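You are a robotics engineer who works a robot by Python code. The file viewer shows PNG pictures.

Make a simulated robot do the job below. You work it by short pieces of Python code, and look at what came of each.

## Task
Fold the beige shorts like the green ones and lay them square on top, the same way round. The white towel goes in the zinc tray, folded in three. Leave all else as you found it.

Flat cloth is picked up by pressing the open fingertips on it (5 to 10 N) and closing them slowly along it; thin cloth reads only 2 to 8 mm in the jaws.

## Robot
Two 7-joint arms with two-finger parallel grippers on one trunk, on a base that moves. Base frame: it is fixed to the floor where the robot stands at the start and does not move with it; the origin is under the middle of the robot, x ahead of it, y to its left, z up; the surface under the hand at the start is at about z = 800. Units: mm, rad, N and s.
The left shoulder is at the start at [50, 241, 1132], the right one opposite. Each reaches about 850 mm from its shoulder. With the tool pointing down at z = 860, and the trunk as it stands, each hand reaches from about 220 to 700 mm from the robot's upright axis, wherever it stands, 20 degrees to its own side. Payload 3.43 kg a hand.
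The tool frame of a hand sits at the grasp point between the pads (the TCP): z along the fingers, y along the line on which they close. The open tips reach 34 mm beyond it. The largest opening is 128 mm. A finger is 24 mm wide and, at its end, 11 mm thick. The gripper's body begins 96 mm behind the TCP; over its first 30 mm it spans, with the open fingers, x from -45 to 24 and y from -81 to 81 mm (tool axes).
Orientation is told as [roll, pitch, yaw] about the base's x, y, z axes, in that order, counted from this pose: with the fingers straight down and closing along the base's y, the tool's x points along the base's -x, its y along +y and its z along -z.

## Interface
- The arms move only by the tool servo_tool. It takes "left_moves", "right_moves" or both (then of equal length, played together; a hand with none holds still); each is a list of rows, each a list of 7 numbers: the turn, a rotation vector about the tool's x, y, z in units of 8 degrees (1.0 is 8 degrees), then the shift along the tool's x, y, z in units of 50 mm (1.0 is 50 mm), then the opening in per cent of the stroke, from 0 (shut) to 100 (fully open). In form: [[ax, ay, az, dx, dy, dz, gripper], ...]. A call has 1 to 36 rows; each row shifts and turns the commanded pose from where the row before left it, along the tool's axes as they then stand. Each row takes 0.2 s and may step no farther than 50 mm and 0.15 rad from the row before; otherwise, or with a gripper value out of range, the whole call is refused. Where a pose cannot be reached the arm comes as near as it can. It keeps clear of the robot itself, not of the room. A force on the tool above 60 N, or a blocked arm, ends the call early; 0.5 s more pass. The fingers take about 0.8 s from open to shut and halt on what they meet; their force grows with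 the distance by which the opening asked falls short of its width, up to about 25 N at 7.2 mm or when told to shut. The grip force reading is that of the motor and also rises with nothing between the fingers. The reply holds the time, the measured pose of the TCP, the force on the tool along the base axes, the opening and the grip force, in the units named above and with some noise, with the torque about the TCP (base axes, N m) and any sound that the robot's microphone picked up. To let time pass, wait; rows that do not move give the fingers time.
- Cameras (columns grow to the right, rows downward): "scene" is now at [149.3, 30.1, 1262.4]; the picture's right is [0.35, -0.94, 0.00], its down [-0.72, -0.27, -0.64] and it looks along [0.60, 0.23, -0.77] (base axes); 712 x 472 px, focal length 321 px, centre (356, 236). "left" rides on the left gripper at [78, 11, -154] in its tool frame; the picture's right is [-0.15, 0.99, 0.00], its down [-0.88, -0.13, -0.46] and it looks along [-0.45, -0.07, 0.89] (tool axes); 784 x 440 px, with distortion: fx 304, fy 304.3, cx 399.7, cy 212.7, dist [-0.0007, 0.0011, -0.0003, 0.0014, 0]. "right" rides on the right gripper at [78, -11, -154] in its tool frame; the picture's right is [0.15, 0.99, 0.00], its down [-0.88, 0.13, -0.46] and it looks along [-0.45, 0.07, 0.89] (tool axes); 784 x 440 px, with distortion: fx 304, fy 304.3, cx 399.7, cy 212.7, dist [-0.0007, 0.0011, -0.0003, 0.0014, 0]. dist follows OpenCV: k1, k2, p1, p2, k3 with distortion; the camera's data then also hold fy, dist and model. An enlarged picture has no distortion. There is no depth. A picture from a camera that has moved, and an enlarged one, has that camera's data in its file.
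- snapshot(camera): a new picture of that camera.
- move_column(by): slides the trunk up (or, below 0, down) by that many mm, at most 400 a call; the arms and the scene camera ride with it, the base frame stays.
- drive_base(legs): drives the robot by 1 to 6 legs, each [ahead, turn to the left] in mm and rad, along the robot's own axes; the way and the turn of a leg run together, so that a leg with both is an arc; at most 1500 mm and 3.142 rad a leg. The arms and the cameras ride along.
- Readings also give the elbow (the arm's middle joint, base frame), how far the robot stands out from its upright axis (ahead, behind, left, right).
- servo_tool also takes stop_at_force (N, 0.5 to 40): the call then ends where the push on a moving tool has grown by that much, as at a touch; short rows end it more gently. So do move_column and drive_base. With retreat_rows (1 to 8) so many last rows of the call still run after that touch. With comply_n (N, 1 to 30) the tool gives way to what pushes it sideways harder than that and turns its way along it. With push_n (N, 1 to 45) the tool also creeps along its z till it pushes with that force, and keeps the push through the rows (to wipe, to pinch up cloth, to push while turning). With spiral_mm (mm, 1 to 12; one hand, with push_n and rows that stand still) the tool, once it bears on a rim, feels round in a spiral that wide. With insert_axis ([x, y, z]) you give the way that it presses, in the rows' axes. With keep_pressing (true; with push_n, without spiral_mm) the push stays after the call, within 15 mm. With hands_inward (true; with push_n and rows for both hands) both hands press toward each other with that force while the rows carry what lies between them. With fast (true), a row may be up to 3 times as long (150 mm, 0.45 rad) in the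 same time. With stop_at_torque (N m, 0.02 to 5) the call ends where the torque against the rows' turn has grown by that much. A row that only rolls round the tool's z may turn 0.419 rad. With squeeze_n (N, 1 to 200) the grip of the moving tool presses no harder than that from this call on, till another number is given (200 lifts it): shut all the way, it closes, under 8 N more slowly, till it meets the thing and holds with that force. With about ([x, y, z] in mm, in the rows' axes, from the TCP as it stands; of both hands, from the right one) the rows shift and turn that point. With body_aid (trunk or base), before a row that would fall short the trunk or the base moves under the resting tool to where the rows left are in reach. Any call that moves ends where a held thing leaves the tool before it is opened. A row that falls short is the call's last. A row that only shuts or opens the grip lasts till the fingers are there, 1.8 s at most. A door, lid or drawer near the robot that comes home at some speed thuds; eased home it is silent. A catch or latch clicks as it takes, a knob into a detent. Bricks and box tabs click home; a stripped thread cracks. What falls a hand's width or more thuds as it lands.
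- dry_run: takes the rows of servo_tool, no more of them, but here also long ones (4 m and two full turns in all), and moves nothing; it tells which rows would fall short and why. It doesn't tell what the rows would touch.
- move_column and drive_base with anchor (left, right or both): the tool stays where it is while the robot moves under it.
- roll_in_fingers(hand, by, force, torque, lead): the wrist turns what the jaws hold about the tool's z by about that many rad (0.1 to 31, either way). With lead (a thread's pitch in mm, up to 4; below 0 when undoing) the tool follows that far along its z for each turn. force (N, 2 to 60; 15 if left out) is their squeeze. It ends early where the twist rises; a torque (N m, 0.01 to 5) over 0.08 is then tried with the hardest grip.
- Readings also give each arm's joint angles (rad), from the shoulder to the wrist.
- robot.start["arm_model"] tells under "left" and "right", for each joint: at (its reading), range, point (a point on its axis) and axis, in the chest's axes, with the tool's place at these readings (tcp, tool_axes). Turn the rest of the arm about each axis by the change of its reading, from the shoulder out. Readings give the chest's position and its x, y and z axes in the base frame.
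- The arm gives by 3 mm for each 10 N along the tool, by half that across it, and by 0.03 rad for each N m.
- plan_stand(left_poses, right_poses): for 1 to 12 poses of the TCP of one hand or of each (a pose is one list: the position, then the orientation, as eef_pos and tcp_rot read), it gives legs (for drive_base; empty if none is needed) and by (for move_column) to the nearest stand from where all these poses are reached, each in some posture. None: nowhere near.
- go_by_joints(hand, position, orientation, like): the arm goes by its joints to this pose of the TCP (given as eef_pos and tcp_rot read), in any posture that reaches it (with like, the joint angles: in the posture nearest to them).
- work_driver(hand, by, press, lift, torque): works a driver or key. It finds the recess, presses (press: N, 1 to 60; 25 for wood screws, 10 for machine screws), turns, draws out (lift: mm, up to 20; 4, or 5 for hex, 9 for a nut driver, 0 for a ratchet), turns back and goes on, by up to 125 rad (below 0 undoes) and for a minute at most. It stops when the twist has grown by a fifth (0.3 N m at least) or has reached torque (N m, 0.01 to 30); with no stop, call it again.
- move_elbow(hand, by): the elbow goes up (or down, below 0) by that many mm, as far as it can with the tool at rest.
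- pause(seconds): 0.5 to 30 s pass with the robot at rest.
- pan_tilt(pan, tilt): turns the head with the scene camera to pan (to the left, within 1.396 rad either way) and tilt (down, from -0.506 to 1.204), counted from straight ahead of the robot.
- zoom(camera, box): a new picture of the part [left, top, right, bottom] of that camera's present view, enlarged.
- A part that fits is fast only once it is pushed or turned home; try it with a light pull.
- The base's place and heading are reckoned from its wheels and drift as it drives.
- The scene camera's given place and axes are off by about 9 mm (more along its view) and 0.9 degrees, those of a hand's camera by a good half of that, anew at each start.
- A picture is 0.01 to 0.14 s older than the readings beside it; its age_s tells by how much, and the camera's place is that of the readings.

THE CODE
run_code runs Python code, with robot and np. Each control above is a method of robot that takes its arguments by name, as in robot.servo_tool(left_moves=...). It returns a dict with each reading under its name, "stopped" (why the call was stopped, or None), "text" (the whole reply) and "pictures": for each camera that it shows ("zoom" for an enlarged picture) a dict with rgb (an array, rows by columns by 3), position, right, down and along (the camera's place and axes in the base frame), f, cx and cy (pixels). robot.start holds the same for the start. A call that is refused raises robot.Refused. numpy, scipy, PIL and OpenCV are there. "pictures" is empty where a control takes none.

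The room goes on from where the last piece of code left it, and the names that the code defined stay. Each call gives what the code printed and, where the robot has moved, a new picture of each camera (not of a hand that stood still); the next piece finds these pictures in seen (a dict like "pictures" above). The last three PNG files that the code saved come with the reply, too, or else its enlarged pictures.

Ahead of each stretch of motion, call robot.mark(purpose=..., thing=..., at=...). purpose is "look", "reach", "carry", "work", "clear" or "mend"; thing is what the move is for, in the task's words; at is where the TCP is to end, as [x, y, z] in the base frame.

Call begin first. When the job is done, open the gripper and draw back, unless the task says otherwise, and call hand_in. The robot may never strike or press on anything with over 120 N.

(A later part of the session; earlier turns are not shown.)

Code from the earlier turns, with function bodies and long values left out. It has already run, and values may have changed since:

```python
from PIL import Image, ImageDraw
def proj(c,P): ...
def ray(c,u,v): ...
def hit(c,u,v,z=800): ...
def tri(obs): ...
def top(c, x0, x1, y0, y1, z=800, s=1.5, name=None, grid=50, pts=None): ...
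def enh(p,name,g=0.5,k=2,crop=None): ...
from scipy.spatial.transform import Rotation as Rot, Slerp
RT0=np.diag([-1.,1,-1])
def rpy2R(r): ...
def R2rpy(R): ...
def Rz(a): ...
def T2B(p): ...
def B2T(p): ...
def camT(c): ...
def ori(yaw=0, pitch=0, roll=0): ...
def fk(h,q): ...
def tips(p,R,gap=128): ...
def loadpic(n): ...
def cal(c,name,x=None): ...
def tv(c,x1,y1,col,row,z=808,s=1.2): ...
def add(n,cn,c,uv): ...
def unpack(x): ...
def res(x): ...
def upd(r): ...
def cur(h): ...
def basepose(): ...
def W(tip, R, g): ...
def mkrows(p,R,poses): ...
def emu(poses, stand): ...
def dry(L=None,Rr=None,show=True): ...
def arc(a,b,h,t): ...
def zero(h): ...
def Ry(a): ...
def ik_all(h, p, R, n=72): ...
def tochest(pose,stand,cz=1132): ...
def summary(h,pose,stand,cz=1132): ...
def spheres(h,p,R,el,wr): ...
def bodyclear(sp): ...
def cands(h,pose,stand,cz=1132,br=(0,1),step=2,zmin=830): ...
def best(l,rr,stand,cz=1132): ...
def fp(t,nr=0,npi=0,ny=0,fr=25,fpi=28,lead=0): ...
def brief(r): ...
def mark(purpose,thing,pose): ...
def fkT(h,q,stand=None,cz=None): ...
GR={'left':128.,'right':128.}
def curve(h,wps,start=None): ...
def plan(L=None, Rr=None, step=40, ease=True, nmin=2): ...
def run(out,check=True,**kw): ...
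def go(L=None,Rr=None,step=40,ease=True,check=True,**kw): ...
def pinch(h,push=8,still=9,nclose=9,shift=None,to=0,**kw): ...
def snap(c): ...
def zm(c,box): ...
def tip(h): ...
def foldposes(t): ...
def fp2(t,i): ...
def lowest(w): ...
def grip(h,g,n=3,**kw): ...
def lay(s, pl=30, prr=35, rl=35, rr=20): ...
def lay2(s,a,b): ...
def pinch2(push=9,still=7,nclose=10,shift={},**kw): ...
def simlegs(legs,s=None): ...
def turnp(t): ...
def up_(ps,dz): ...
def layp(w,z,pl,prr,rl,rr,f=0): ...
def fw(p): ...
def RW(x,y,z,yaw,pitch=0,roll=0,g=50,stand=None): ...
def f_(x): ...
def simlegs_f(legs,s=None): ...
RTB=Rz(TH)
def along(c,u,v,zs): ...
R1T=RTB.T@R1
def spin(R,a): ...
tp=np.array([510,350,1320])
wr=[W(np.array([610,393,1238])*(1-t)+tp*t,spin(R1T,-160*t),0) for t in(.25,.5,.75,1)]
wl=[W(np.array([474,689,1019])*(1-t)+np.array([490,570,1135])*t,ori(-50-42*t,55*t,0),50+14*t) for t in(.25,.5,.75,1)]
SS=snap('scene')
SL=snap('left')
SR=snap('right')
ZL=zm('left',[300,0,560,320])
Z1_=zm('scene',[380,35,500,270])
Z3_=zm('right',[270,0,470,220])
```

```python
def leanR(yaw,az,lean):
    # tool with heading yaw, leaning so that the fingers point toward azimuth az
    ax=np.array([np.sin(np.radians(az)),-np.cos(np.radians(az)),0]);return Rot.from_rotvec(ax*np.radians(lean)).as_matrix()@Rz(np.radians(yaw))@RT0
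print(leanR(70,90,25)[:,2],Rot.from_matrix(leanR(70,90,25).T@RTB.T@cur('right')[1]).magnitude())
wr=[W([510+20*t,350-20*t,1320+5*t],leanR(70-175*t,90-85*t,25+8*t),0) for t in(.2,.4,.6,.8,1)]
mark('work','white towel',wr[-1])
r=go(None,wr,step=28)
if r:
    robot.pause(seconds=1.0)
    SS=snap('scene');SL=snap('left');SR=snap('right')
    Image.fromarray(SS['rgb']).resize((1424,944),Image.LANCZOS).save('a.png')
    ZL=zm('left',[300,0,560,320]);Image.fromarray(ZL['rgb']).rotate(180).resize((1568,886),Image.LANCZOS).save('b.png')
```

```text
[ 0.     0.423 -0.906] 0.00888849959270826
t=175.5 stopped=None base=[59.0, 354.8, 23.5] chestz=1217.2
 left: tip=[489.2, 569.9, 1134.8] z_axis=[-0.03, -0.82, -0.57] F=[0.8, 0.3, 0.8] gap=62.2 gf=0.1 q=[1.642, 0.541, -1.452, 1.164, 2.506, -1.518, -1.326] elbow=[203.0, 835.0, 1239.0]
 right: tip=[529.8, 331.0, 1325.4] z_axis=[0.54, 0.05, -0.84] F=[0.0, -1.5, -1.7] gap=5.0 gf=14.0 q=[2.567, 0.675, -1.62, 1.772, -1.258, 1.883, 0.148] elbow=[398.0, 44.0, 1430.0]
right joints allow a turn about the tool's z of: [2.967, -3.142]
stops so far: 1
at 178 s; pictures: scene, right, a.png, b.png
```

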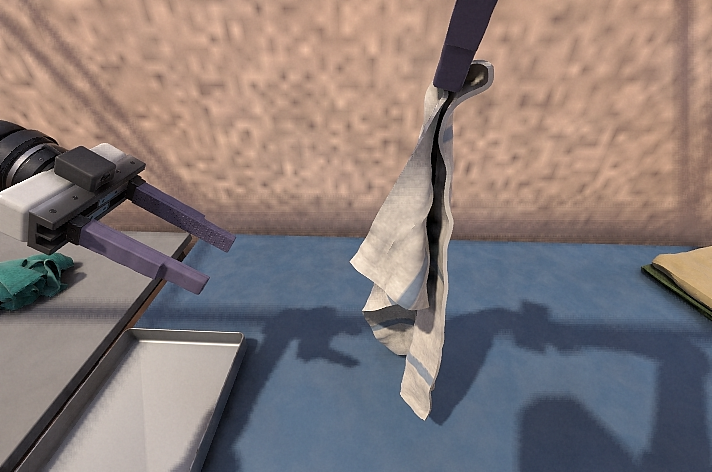

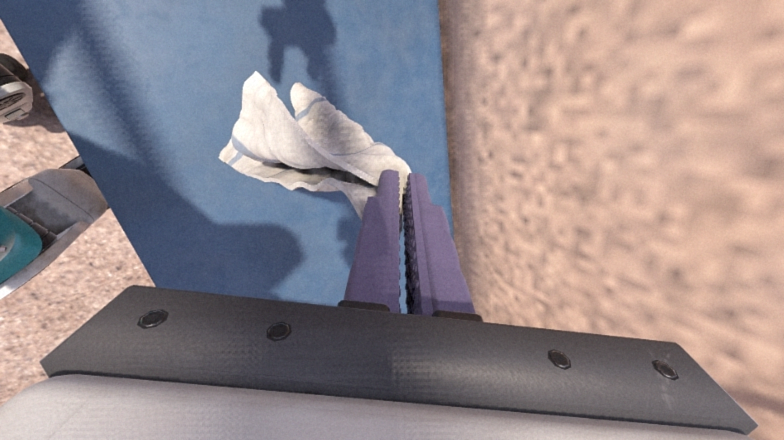

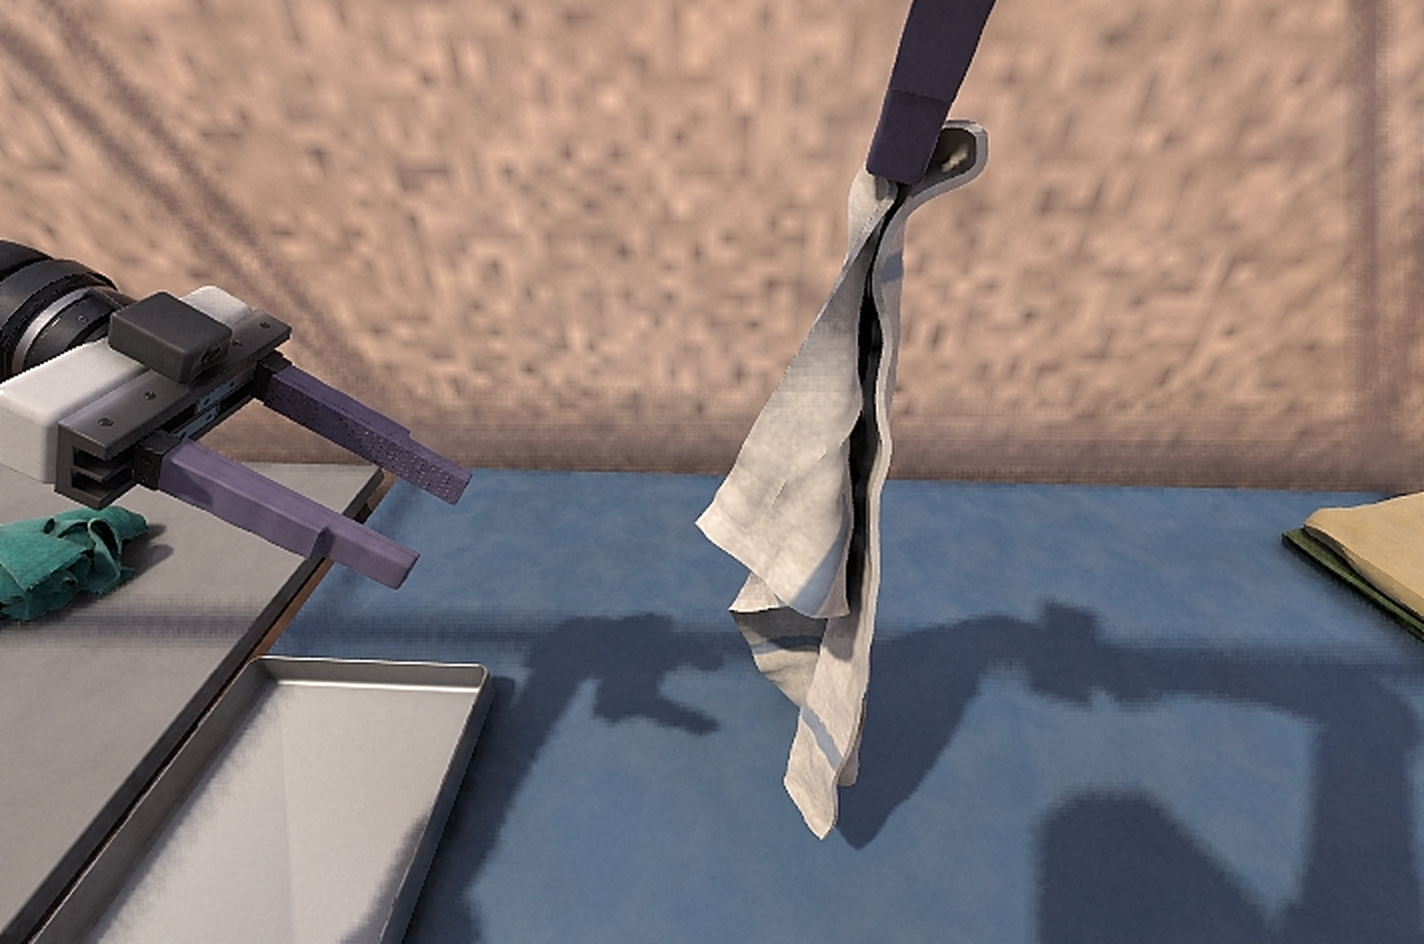

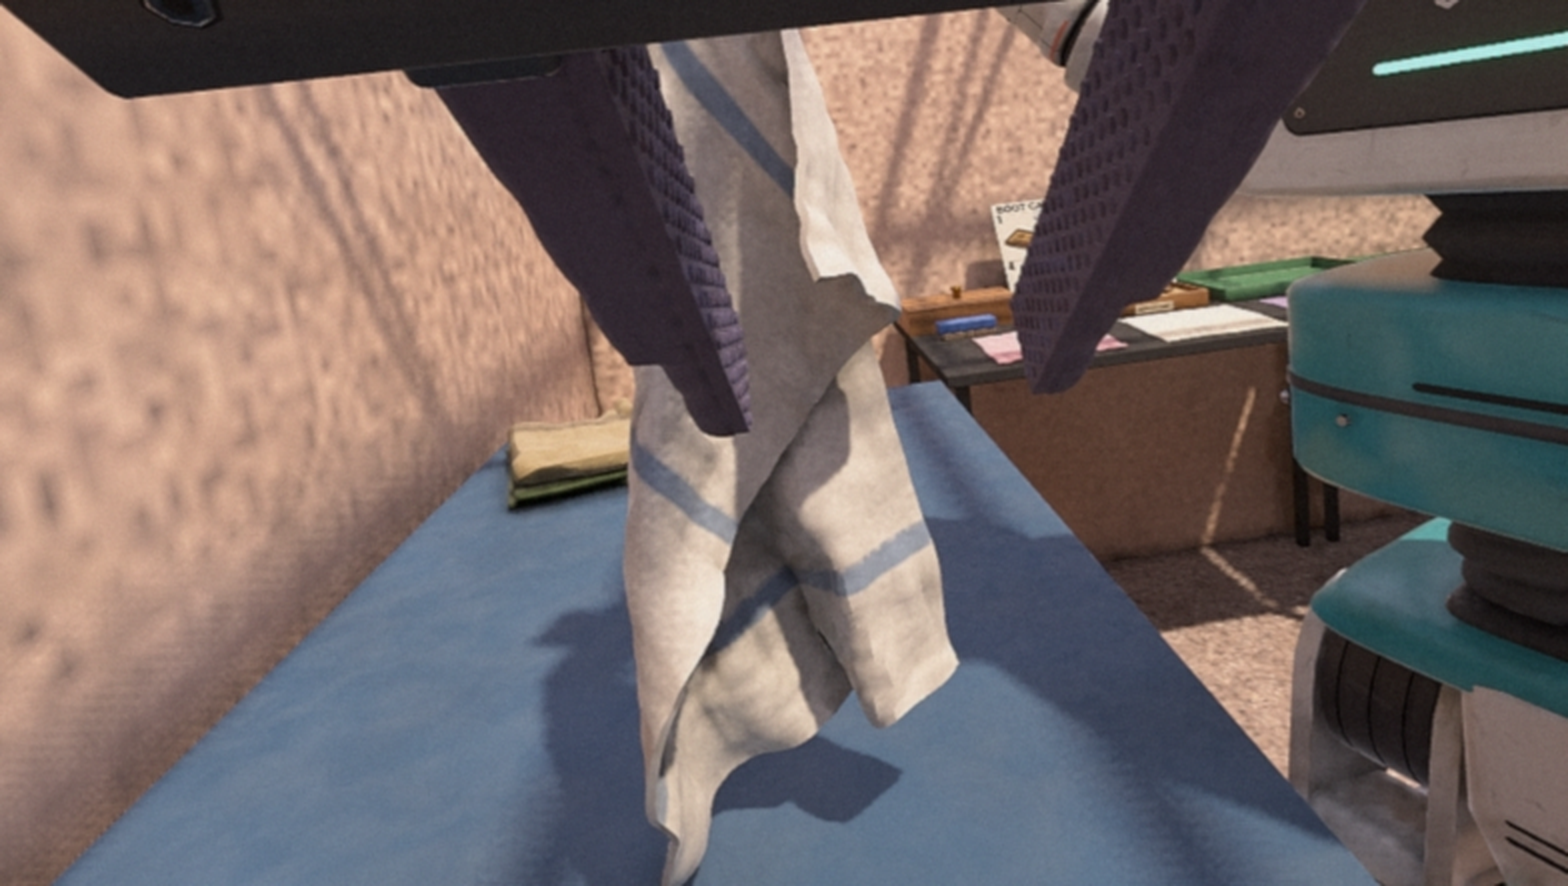

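```python
SS=snap('scene');SL=snap('left');SR=snap('right')
ZS=zm('scene',[335,200,445,325]);ZL=zm('left',[370,170,470,290]);ZR=zm('right',[210,55,330,190])
im=np.zeros((472+443+443,784,3),'u1');im[:472,:712]=ZS['rgb'];im[472:915]=ZL['rgb'];im[915:]=ZR['rgb'];Image.fromarray(im).save('a.png')
Bp,e=tri([(SS,348.5,261.5),(SR,256,71)]);print(B2T(Bp),e,proj(ZL,Bp)[0]+[0,472],proj(ZS,Bp)[0],proj(ZR,Bp)[0]+[0,915])
```

```text
[ 493.481  417.868 1141.053] [0.43578302678840214, 0.4357830267882024] [378.399 653.182] [200.724 232.228] [345.36  965.871]
at 178 s; pictures: a.png
```

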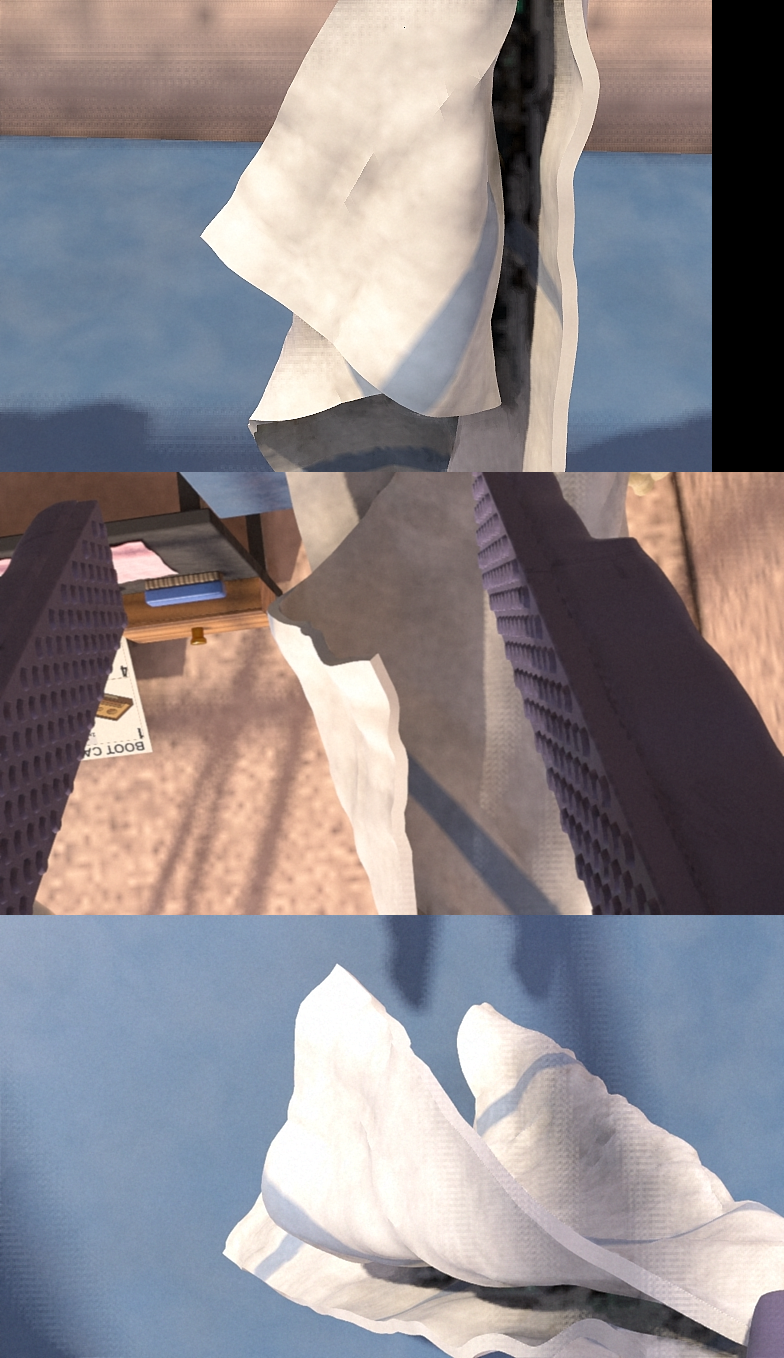

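```python
B=B2T(Bp)
p,e=tri([(ZS,375,388),(ZR,266,1188-915)]);Sd=B2T(p);print('side edge at stripe',Sd.round(),np.round(e,1),proj(ZL,p)[0]+[0,472])
# hem: match a scene ray against the hem line in the right camera
def match(c1,uv,c2,poly):
    poly=np.array(poly,float);bs=None
    for i in range(len(poly)-1):
        for t in np.linspace(0,1,30):
            q=poly[i]*(1-t)+poly[i+1]*t;p,e=tri([(c1,*uv),(c2,*q)])
            if bs is None or e[0]<bs[1]:bs=(p,e[0])
    return B2T(bs[0]),bs[1]
hemR=[(337,965-915),(410,1045-915),(500,1165-915),(600,1260-915)];hemL=[(380,653-472),(398,720-472),(407,790-472),(415,910-472)]
for uv in[(240,183),(280,105)]: print(match(ZS,uv,ZR,hemR),match(ZS,uv,ZL,hemL))
print(match(ZS,(295,313),ZL,[(380,653-472),(330,663-472),(305,625-472),(275,607-472)]))
```

```text
side edge at stripe [ 455.  362. 1118.] [3.2 3.2] [273.645 620.219]
(array([ 495.062,  406.011, 1159.14 ]), 0.1069167750132796) (array([ 496.101,  406.16 , 1158.417]), 0.06693343601616278)
(array([ 496.13 ,  395.007, 1186.529]), 0.014458306697928186) (array([ 496.298,  394.995, 1186.225]), 0.158596905448659)
(array([ 471.282,  388.821, 1130.23 ]), 0.10264961061911038)
at 178 s; pictures: none, as the robot has not moved
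```

```python
oB=ori(-106,76,0);tB=np.array([481,391,1153.])
wl=[W(tB-70*oB[:,2],oB,52),W(tB,oB,46)]
mark('reach','white towel',wl[-1])
r=go(wl,None,step=26)
ZS=zm('scene',[280,180,460,330]);ZL=zm('left',[320,110,480,260])
```

```text
t=180.3 stopped=None base=[59.0, 354.8, 23.5] chestz=1217.0
 left: tip=[481.0, 390.0, 1152.7] z_axis=[-0.27, -0.93, -0.24] F=[1.2, -0.6, 1.8] gap=46.2 gf=0.1 q=[1.333, 0.131, -1.096, 1.044, 2.44, -1.531, -1.306] elbow=[277.0, 737.0, 1153.0]
 right: tip=[530.0, 330.4, 1325.2] z_axis=[0.54, 0.05, -0.84] F=[0.3, -1.8, -1.2] gap=5.0 gf=13.0 q=[2.567, 0.677, -1.618, 1.772, -1.26, 1.883, 0.147] elbow=[398.0, 44.0, 1430.0]
left joints allow a turn about the tool's z of: [1.745, -4.363]
stops so far: 1
at 180 s; pictures: scene, left, 259_zoom.png, 260_zoom.png
```

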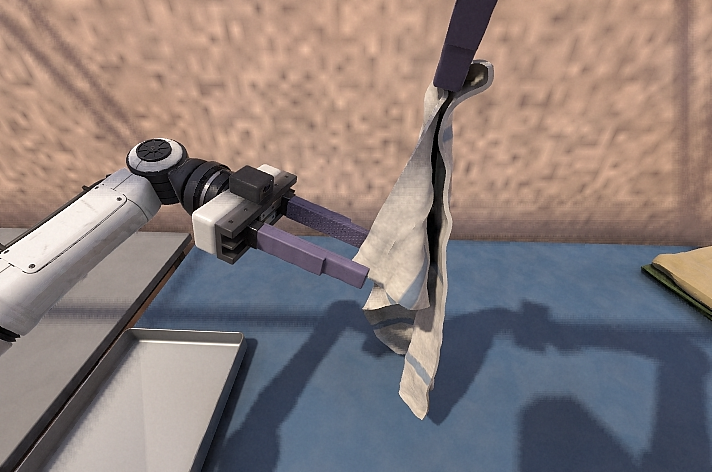

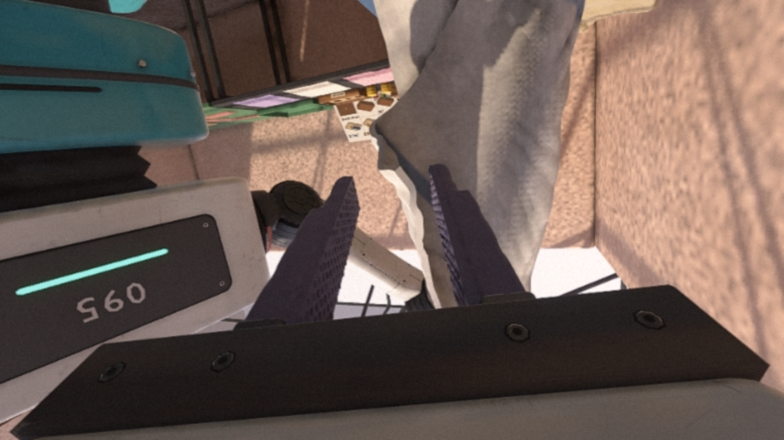

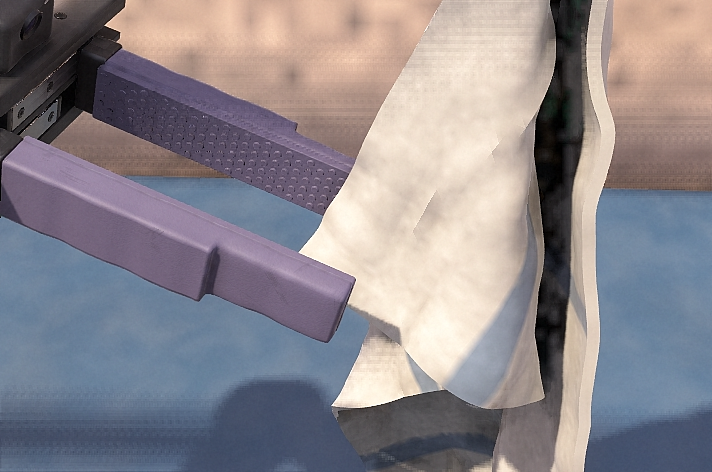

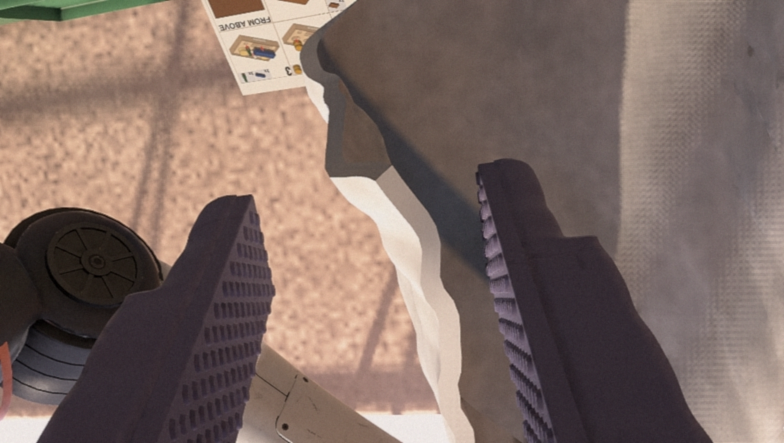

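```python
mark('work','white towel',W([440,520,1290],ori(-70,15,25),0))
r=upd(robot.servo_tool(left_moves=[[0,0,0,0,0,0,g] for g in(22,0,0,0)],squeeze_n=14));GR['left']=0;print(r['left_finger_gap'],r['left_gripper_force'])
tL,tR=tip('left'),tip('right');d0=tL-tR;D0=np.linalg.norm(d0);print(D0)
el0=np.degrees(np.arcsin(d0[2]/D0));az0=np.degrees(np.arctan2(d0[1],d0[0]));print(el0,az0)
RL0,RR0=RTB.T@cur('left')[1],RTB.T@cur('right')[1]
RL1,RR1=ori(-62,18,15),ori(-62,-18,30)
def sl(a,b,t): return Slerp([0,1],Rot.from_matrix([a,b]))(t).as_matrix()
def spread(t):
    el=np.radians(el0*(1-t));az=np.radians(az0+(118-az0)*t);pr_=tR+(np.array([560,385,1290])-tR)*t
    return W(pr_+(D0+4*t)*np.array([np.cos(el)*np.cos(az),np.cos(el)*np.sin(az),np.sin(el)]),sl(RL0,RL1,t),0),W(pr_,sl(RR0,RR1,t),0)
Sp=[spread(t) for t in(.25,.5,.75,1)]
if r['left_finger_gap']>1: r=go([x[0] for x in Sp],[x[1] for x in Sp],step=26)
```

```text
3.2 15.8
188.9461122093914
-65.81615570009173 129.3231244199371
t=187.8 stopped=None base=[59.0, 354.8, 23.5] chestz=1216.8
 left: tip=[468.5, 555.8, 1290.5] z_axis=[0.37, -0.15, -0.92] F=[0.4, 0.0, -0.2] gap=3.2 gf=15.0 q=[2.18, 0.396, -1.335, 1.452, 1.955, -1.682, -0.316] elbow=[185.0, 783.0, 1388.0]
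 right: tip=[560.2, 384.9, 1289.9] z_axis=[0.28, 0.49, -0.82] F=[-2.2, -1.5, -0.4] gap=5.0 gf=13.7 q=[2.272, 0.908, -1.471, 1.751, -1.182, 1.529, -0.749] elbow=[437.0, 2.0, 1352.0]
left joints allow a turn about the tool's z of: [2.618, -3.84]
right joints allow a turn about the tool's z of: [3.84, -2.269]
stops so far: 1
at 188 s; pictures: scene, right, left
```

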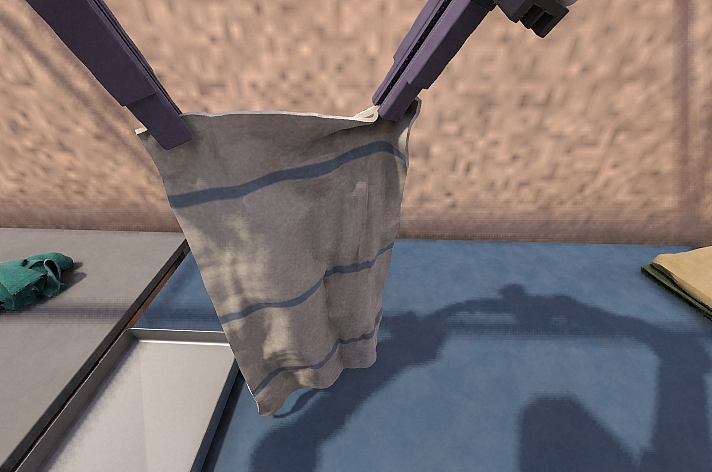

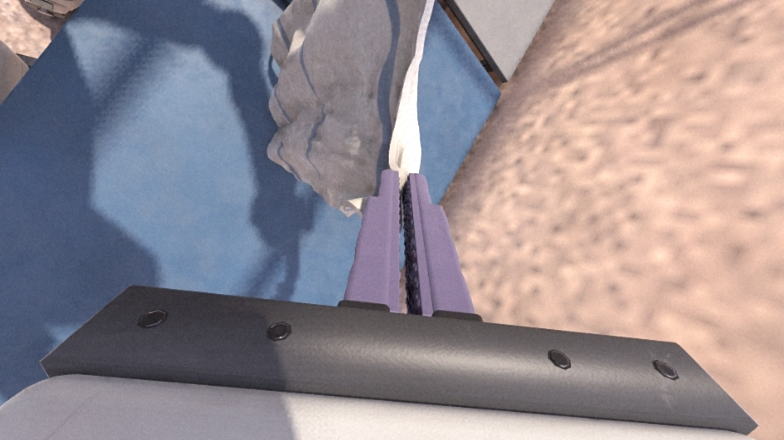

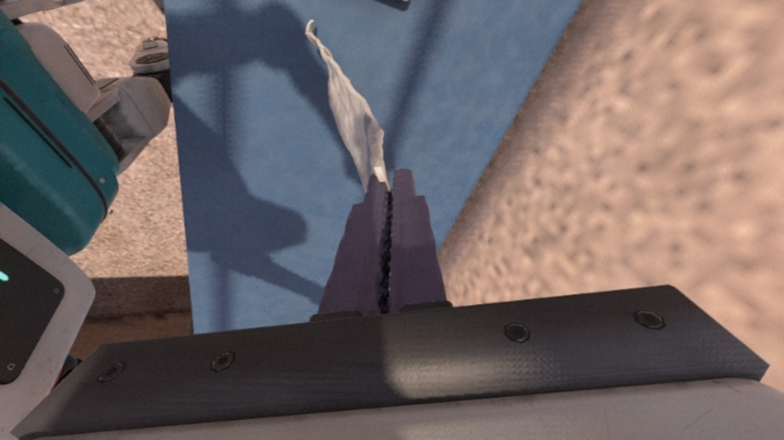

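```python
SS=snap('scene');SL=snap('left');SR=snap('right')
tL,tR=tip('left'),tip('right');hd_=(tR-tL)*[1,1,0];hd_/=np.linalg.norm(hd_);nn=np.array([-hd_[1],hd_[0],0])
def onplane(c,u,v):
    o=B2T(c['position']);d=B2T(ray(c,u,v));p=o+d*((tL-o)@nn)/(d@nn);return np.array([(p-tL)@hd_,p[2]]).round()
for n,uv in dict(B=(136,129),A=(420,99),s1L=(170,202),s1R=(408,160),s2L=(221,321),s2R=(393,248),s3L=(252,394),s3R=(381,316),C=(260,414),D=(376,366)).items(): print(n,onplane(SS,*uv))
p,e=tri([(SS,260,414),(SL,310,21)]);print('C',B2T(p).round(),e)
p,e=tri([(SS,376,366),(SR,268,153)]);print('D',B2T(p).round(),e)
ZS=zm('scene',[120,80,440,430]);Image.fromarray(ZS['rgb']).resize((1424,944),Image.LANCZOS).save('a.png')
ZT_=zm('scene',[0,310,260,472]);top(camT(ZT_),260,700,600,950,z=837,name='b.png',s=2);top(camT(ZT_),260,700,600,950,z=806,name='c.png',s=2)
```

```text
B [ -27. 1300.]
A [ 238. 1297.]
s1L [ -23. 1234.]
s1R [ 231. 1229.]
s2L [ -18. 1068.]
s2R [ 220. 1102.]
s3L [-13. 897.]
s3R [207. 965.]
C [-12. 833.]
D [203. 826.]
C [456. 563. 846.] [0.8312481653355874, 0.831248165335651]
D [556. 380. 840.] [3.062956327783304, 3.0629563277833025]
at 192 s; pictures: a.png, b.png, c.png
```

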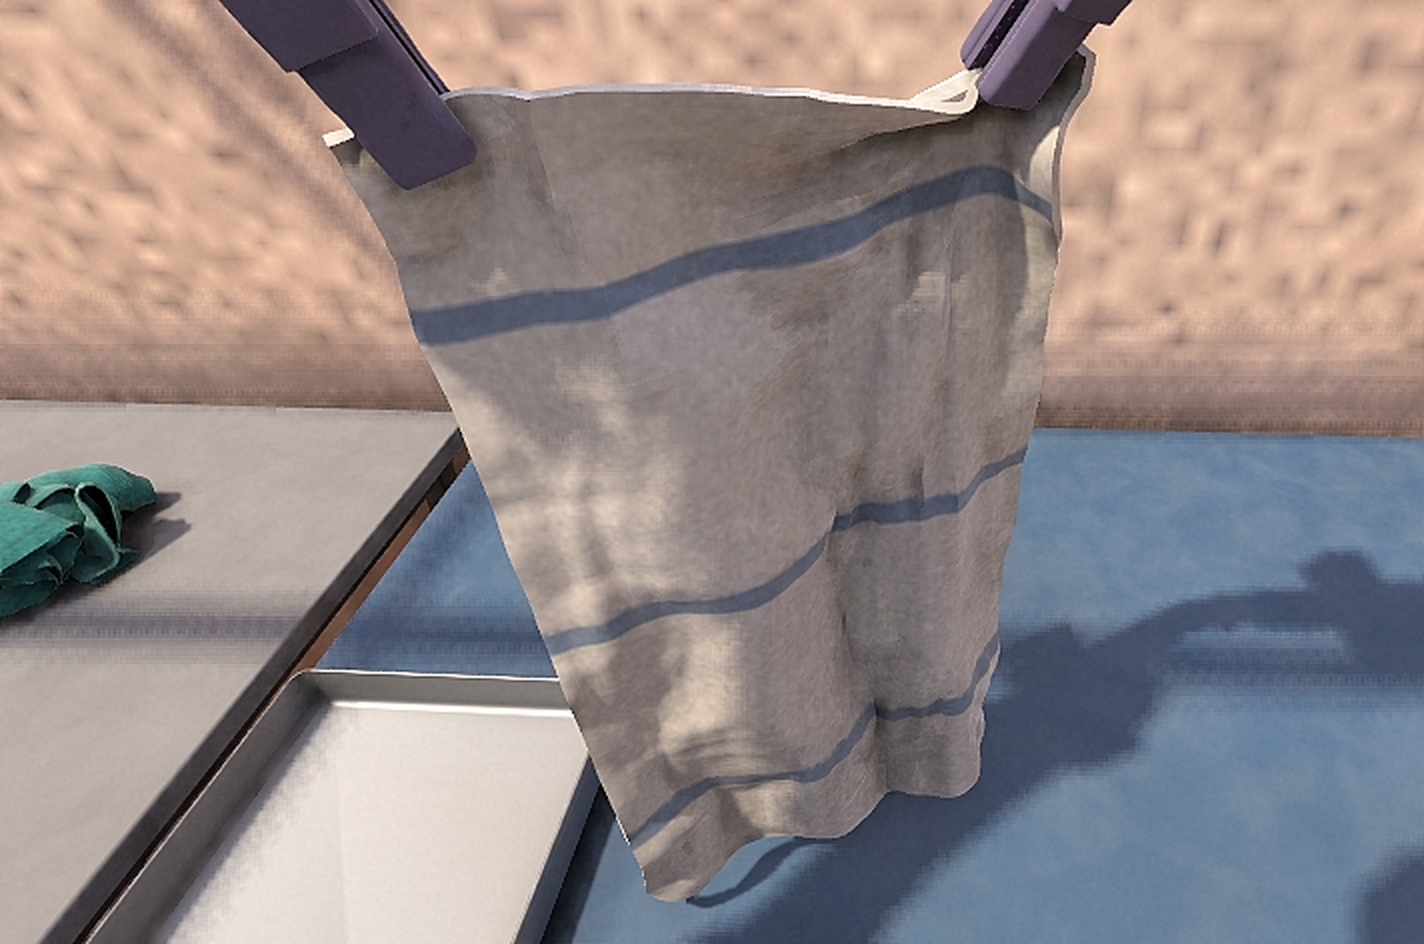

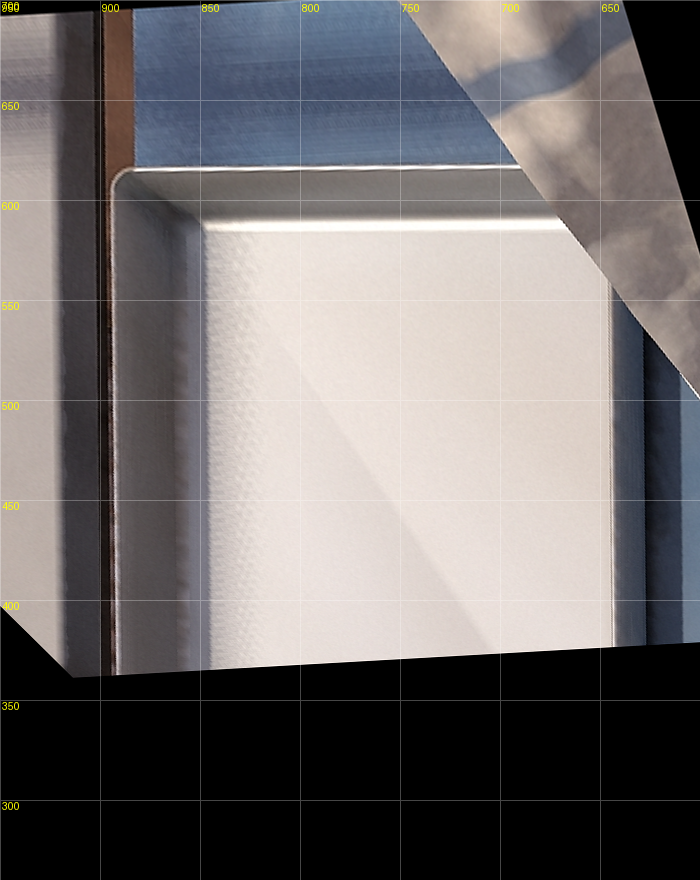

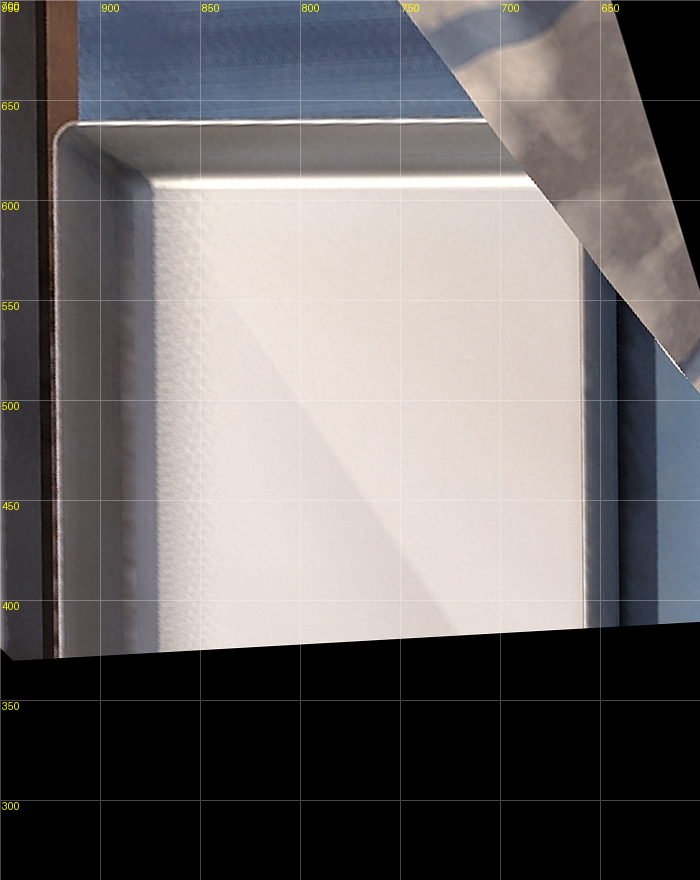

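```python
UN,UF=337,532
def tp_(V,z,rl,rr,pl=13,pr=0,dV=0,dz=-3): return W([UN,V,z],ori(0,pl,rl),0),W([UF,V+dV,z+dz],ori(0,pr,rr),0)
RL0,RR0=RTB.T@cur('left')[1],RTB.T@cur('right')[1];c0=(tL+tR)/2
S0_=tp_(530,1272,-25,32)
def turn2(t):
    az=np.radians(118.2+(180-118.2)*t);c=c0+(np.array([(UN+UF)/2,530,1271])-c0)*t;v=97.3*np.array([np.cos(az),np.sin(az),0])
    return W(c+v,sl(RL0,RTB.T@S0_[0][1],t),0),W(c-v,sl(RR0,RTB.T@S0_[1][1],t),0)
T2=[turn2(t) for t in(.33,.66,1)]
LY=[tp_(560,1228,-25,32),tp_(630,1160,-20,34),tp_(700,1088,-10,37,pr=4),tp_(775,1012,0,41,pr=8),tp_(838,945,8,44,pr=12)]
FB=[tp_(825,915,14,44,pr=12),tp_(780,880,26,44,pr=8),tp_(725,832,40,44,pr=0)]
al=T2+LY+FB
dry([x[0] for x in al],[x[1] for x in al]);print([best(*x,basepose(),1217)[0] for x in al],[lowest(x) for x in FB[-1]])
```

```text
every row is in reach
[128, 113, 91, 105, 100, 74, 52, 32, 24, 32, 64] [873, 866]
at 192 s; pictures: scene
```

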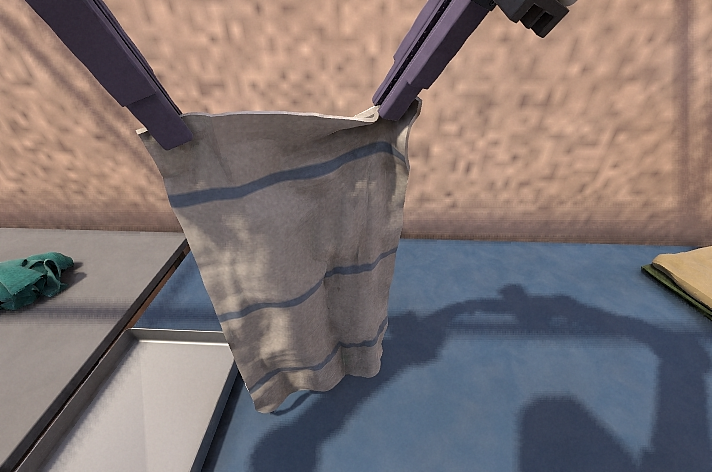

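```python
S0_=tp_(485,1272,-28,30)
def turn2(t):
    az=np.radians(118.2+(180-118.2)*t);c=c0+(np.array([(UN+UF)/2,485,1271])-c0)*t;v=97.3*np.array([np.cos(az),np.sin(az),0])
    return W(c+v,sl(RL0,RTB.T@S0_[0][1],t),0),W(c-v,sl(RR0,RTB.T@S0_[1][1],t),0)
al=[turn2(t) for t in(.33,.66,1)]+[tp_(515,1236,-27,31),tp_(570,1200,-24,32),tp_(635,1158,-20,34)]
mark('carry','white towel',al[-1][0])
r=upd(robot.pan_tilt(pan=0.25,tilt=1.0))
r=go([x[0] for x in al],[x[1] for x in al],step=20)
```

```text
t=201.4 stopped=None base=[58.9, 354.9, 23.5] chestz=1217.3
 left: tip=[336.5, 634.3, 1158.5] z_axis=[0.22, -0.34, -0.92] F=[0.3, 0.3, 2.5] gap=3.2 gf=15.5 q=[2.053, 1.03, -1.475, 2.04, 2.161, -1.499, 0.744] elbow=[49.0, 891.0, 1301.0]
 right: tip=[530.7, 635.1, 1156.0] z_axis=[-0.0, 0.56, -0.83] F=[0.1, -1.0, 1.5] gap=4.9 gf=13.3 q=[1.874, 0.321, -1.491, 1.381, -1.276, 1.199, -1.641] elbow=[494.0, 194.0, 1308.0]
left joints allow a turn about the tool's z of: [3.84, -2.618]
right joints allow a turn about the tool's z of: [5.236, -1.396]
stops so far: 1
at 201 s; pictures: scene, right, left
```

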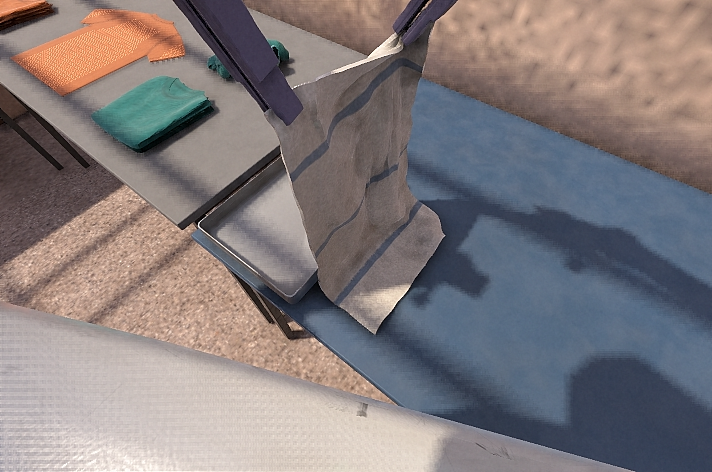

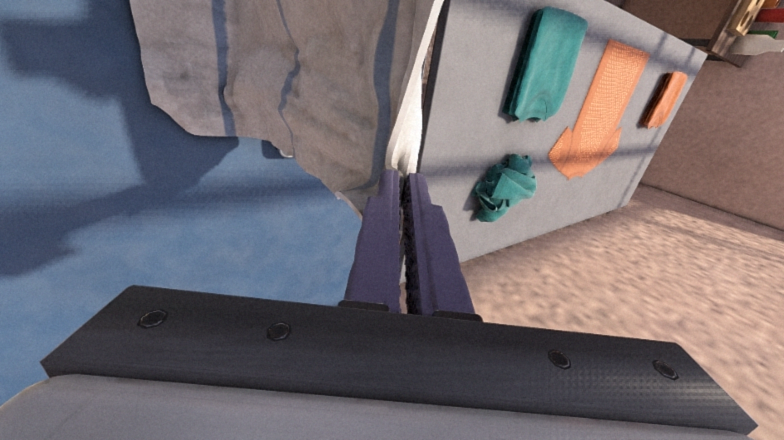

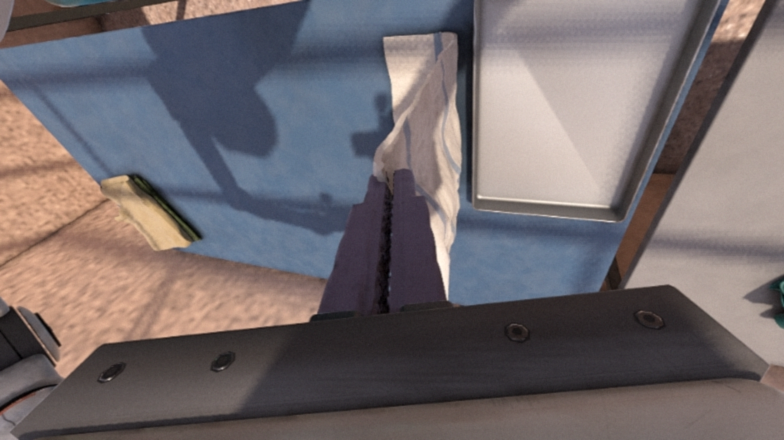

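```python
SS=snap('scene');SL=snap('left')
top(camT(SS),240,680,460,940,z=806,name='a.png',s=2);top(camT(SL),240,680,460,940,z=841,name='b.png',s=2)
for n,a,b in[('tray near right',(291,297),(478,-5))]: pass
print(B2T(hit(SS,375,335,806)).round(),B2T(hit(SS,444,236,806)).round(),B2T(hit(SL,384,37,806)).round())
```

```text
[314. 498. 806.] [557. 503. 806.] [315. 498. 806.]
at 204 s; pictures: a.png, b.png
```

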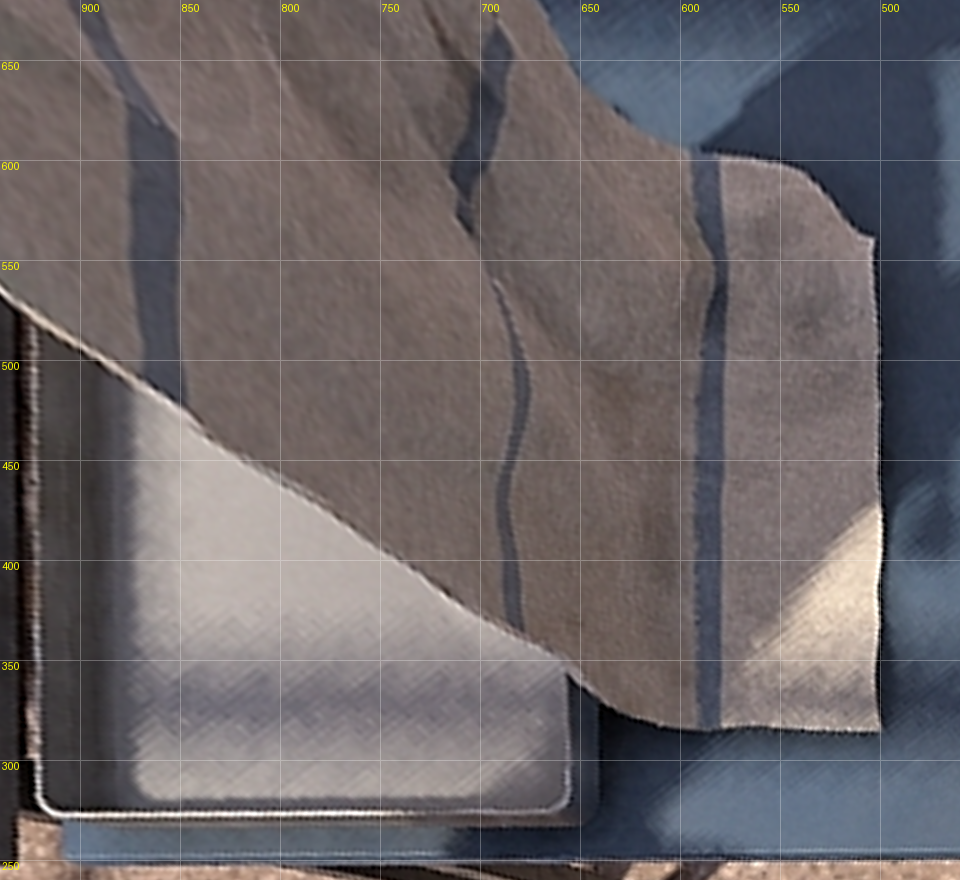

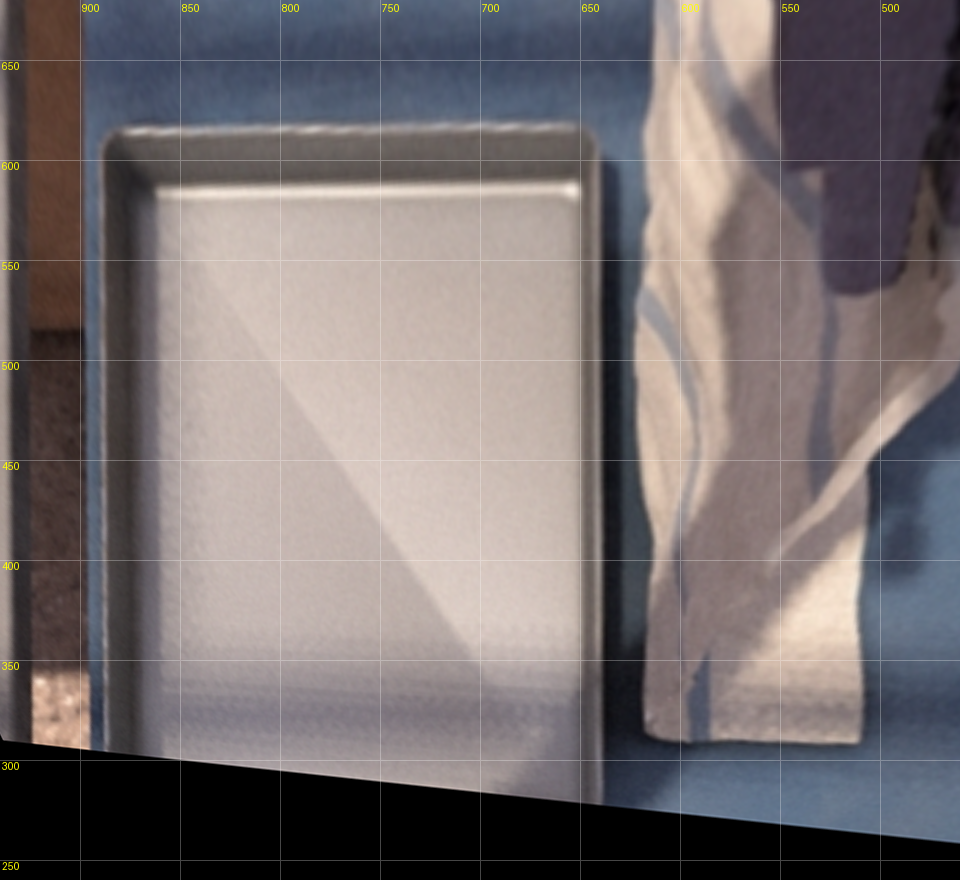

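```python
ZS=zm('scene',[400,190,470,260]);ZR=zm('right',[120,60,260,160])
```

```text
at 204 s; pictures: 280_zoom.png, 281_zoom.png
```

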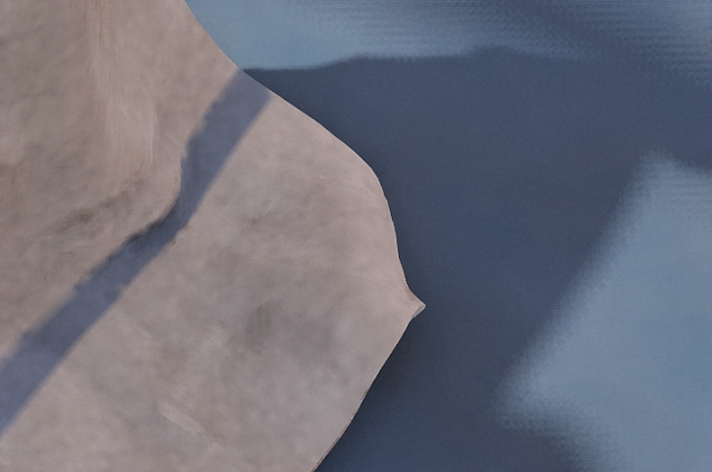

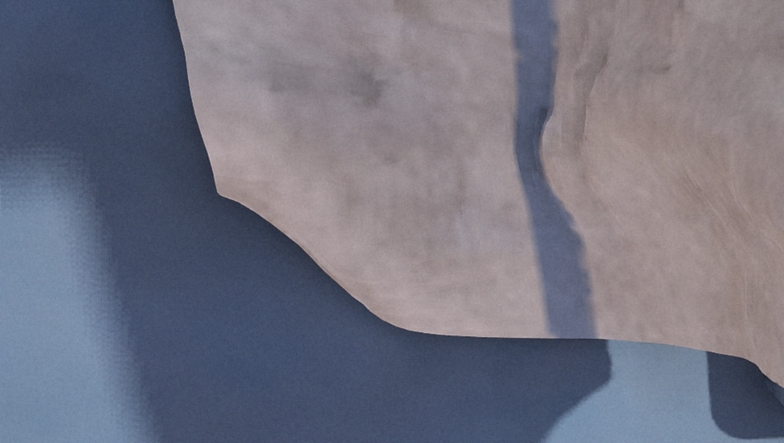

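```python
UN,UF=320,515
al=[tp_(705,1102,-10,37,pr=4),tp_(782,1028,0,41,pr=8),tp_(848,962,8,44,pr=12)]
mark('carry','white towel',al[-1][0])
r=go([x[0] for x in al],[x[1] for x in al],step=18)
if r:
    SS=snap('scene');SL=snap('left');SR=snap('right')
    top(camT(SS),240,680,460,940,z=810,name='a.png',s=2);top(camT(SL),240,680,460,940,z=810,name='b.png',s=2)
```

```text
t=208.5 stopped=None base=[59.0, 354.8, 23.5] chestz=1216.4
 left: tip=[319.3, 849.3, 962.4] z_axis=[0.22, 0.14, -0.96] F=[-0.4, -2.9, 0.4] gap=3.2 gf=15.4 q=[1.817, 1.33, -1.822, 2.126, 1.395, -1.377, 0.391] elbow=[-27.0, 903.0, 1234.0]
 right: tip=[513.7, 848.2, 958.6] z_axis=[0.21, 0.68, -0.7] F=[-0.3, -2.4, 0.1] gap=4.9 gf=13.2 q=[1.524, -0.304, -1.789, 0.803, -1.744, 0.634, -1.379] elbow=[421.0, 370.0, 1199.0]
left joints allow a turn about the tool's z of: [3.316, -2.618]
right joints allow a turn about the tool's z of: [4.189, -1.047]
stops so far: 1
at 209 s; pictures: scene, right, left, a.png, b.png
```

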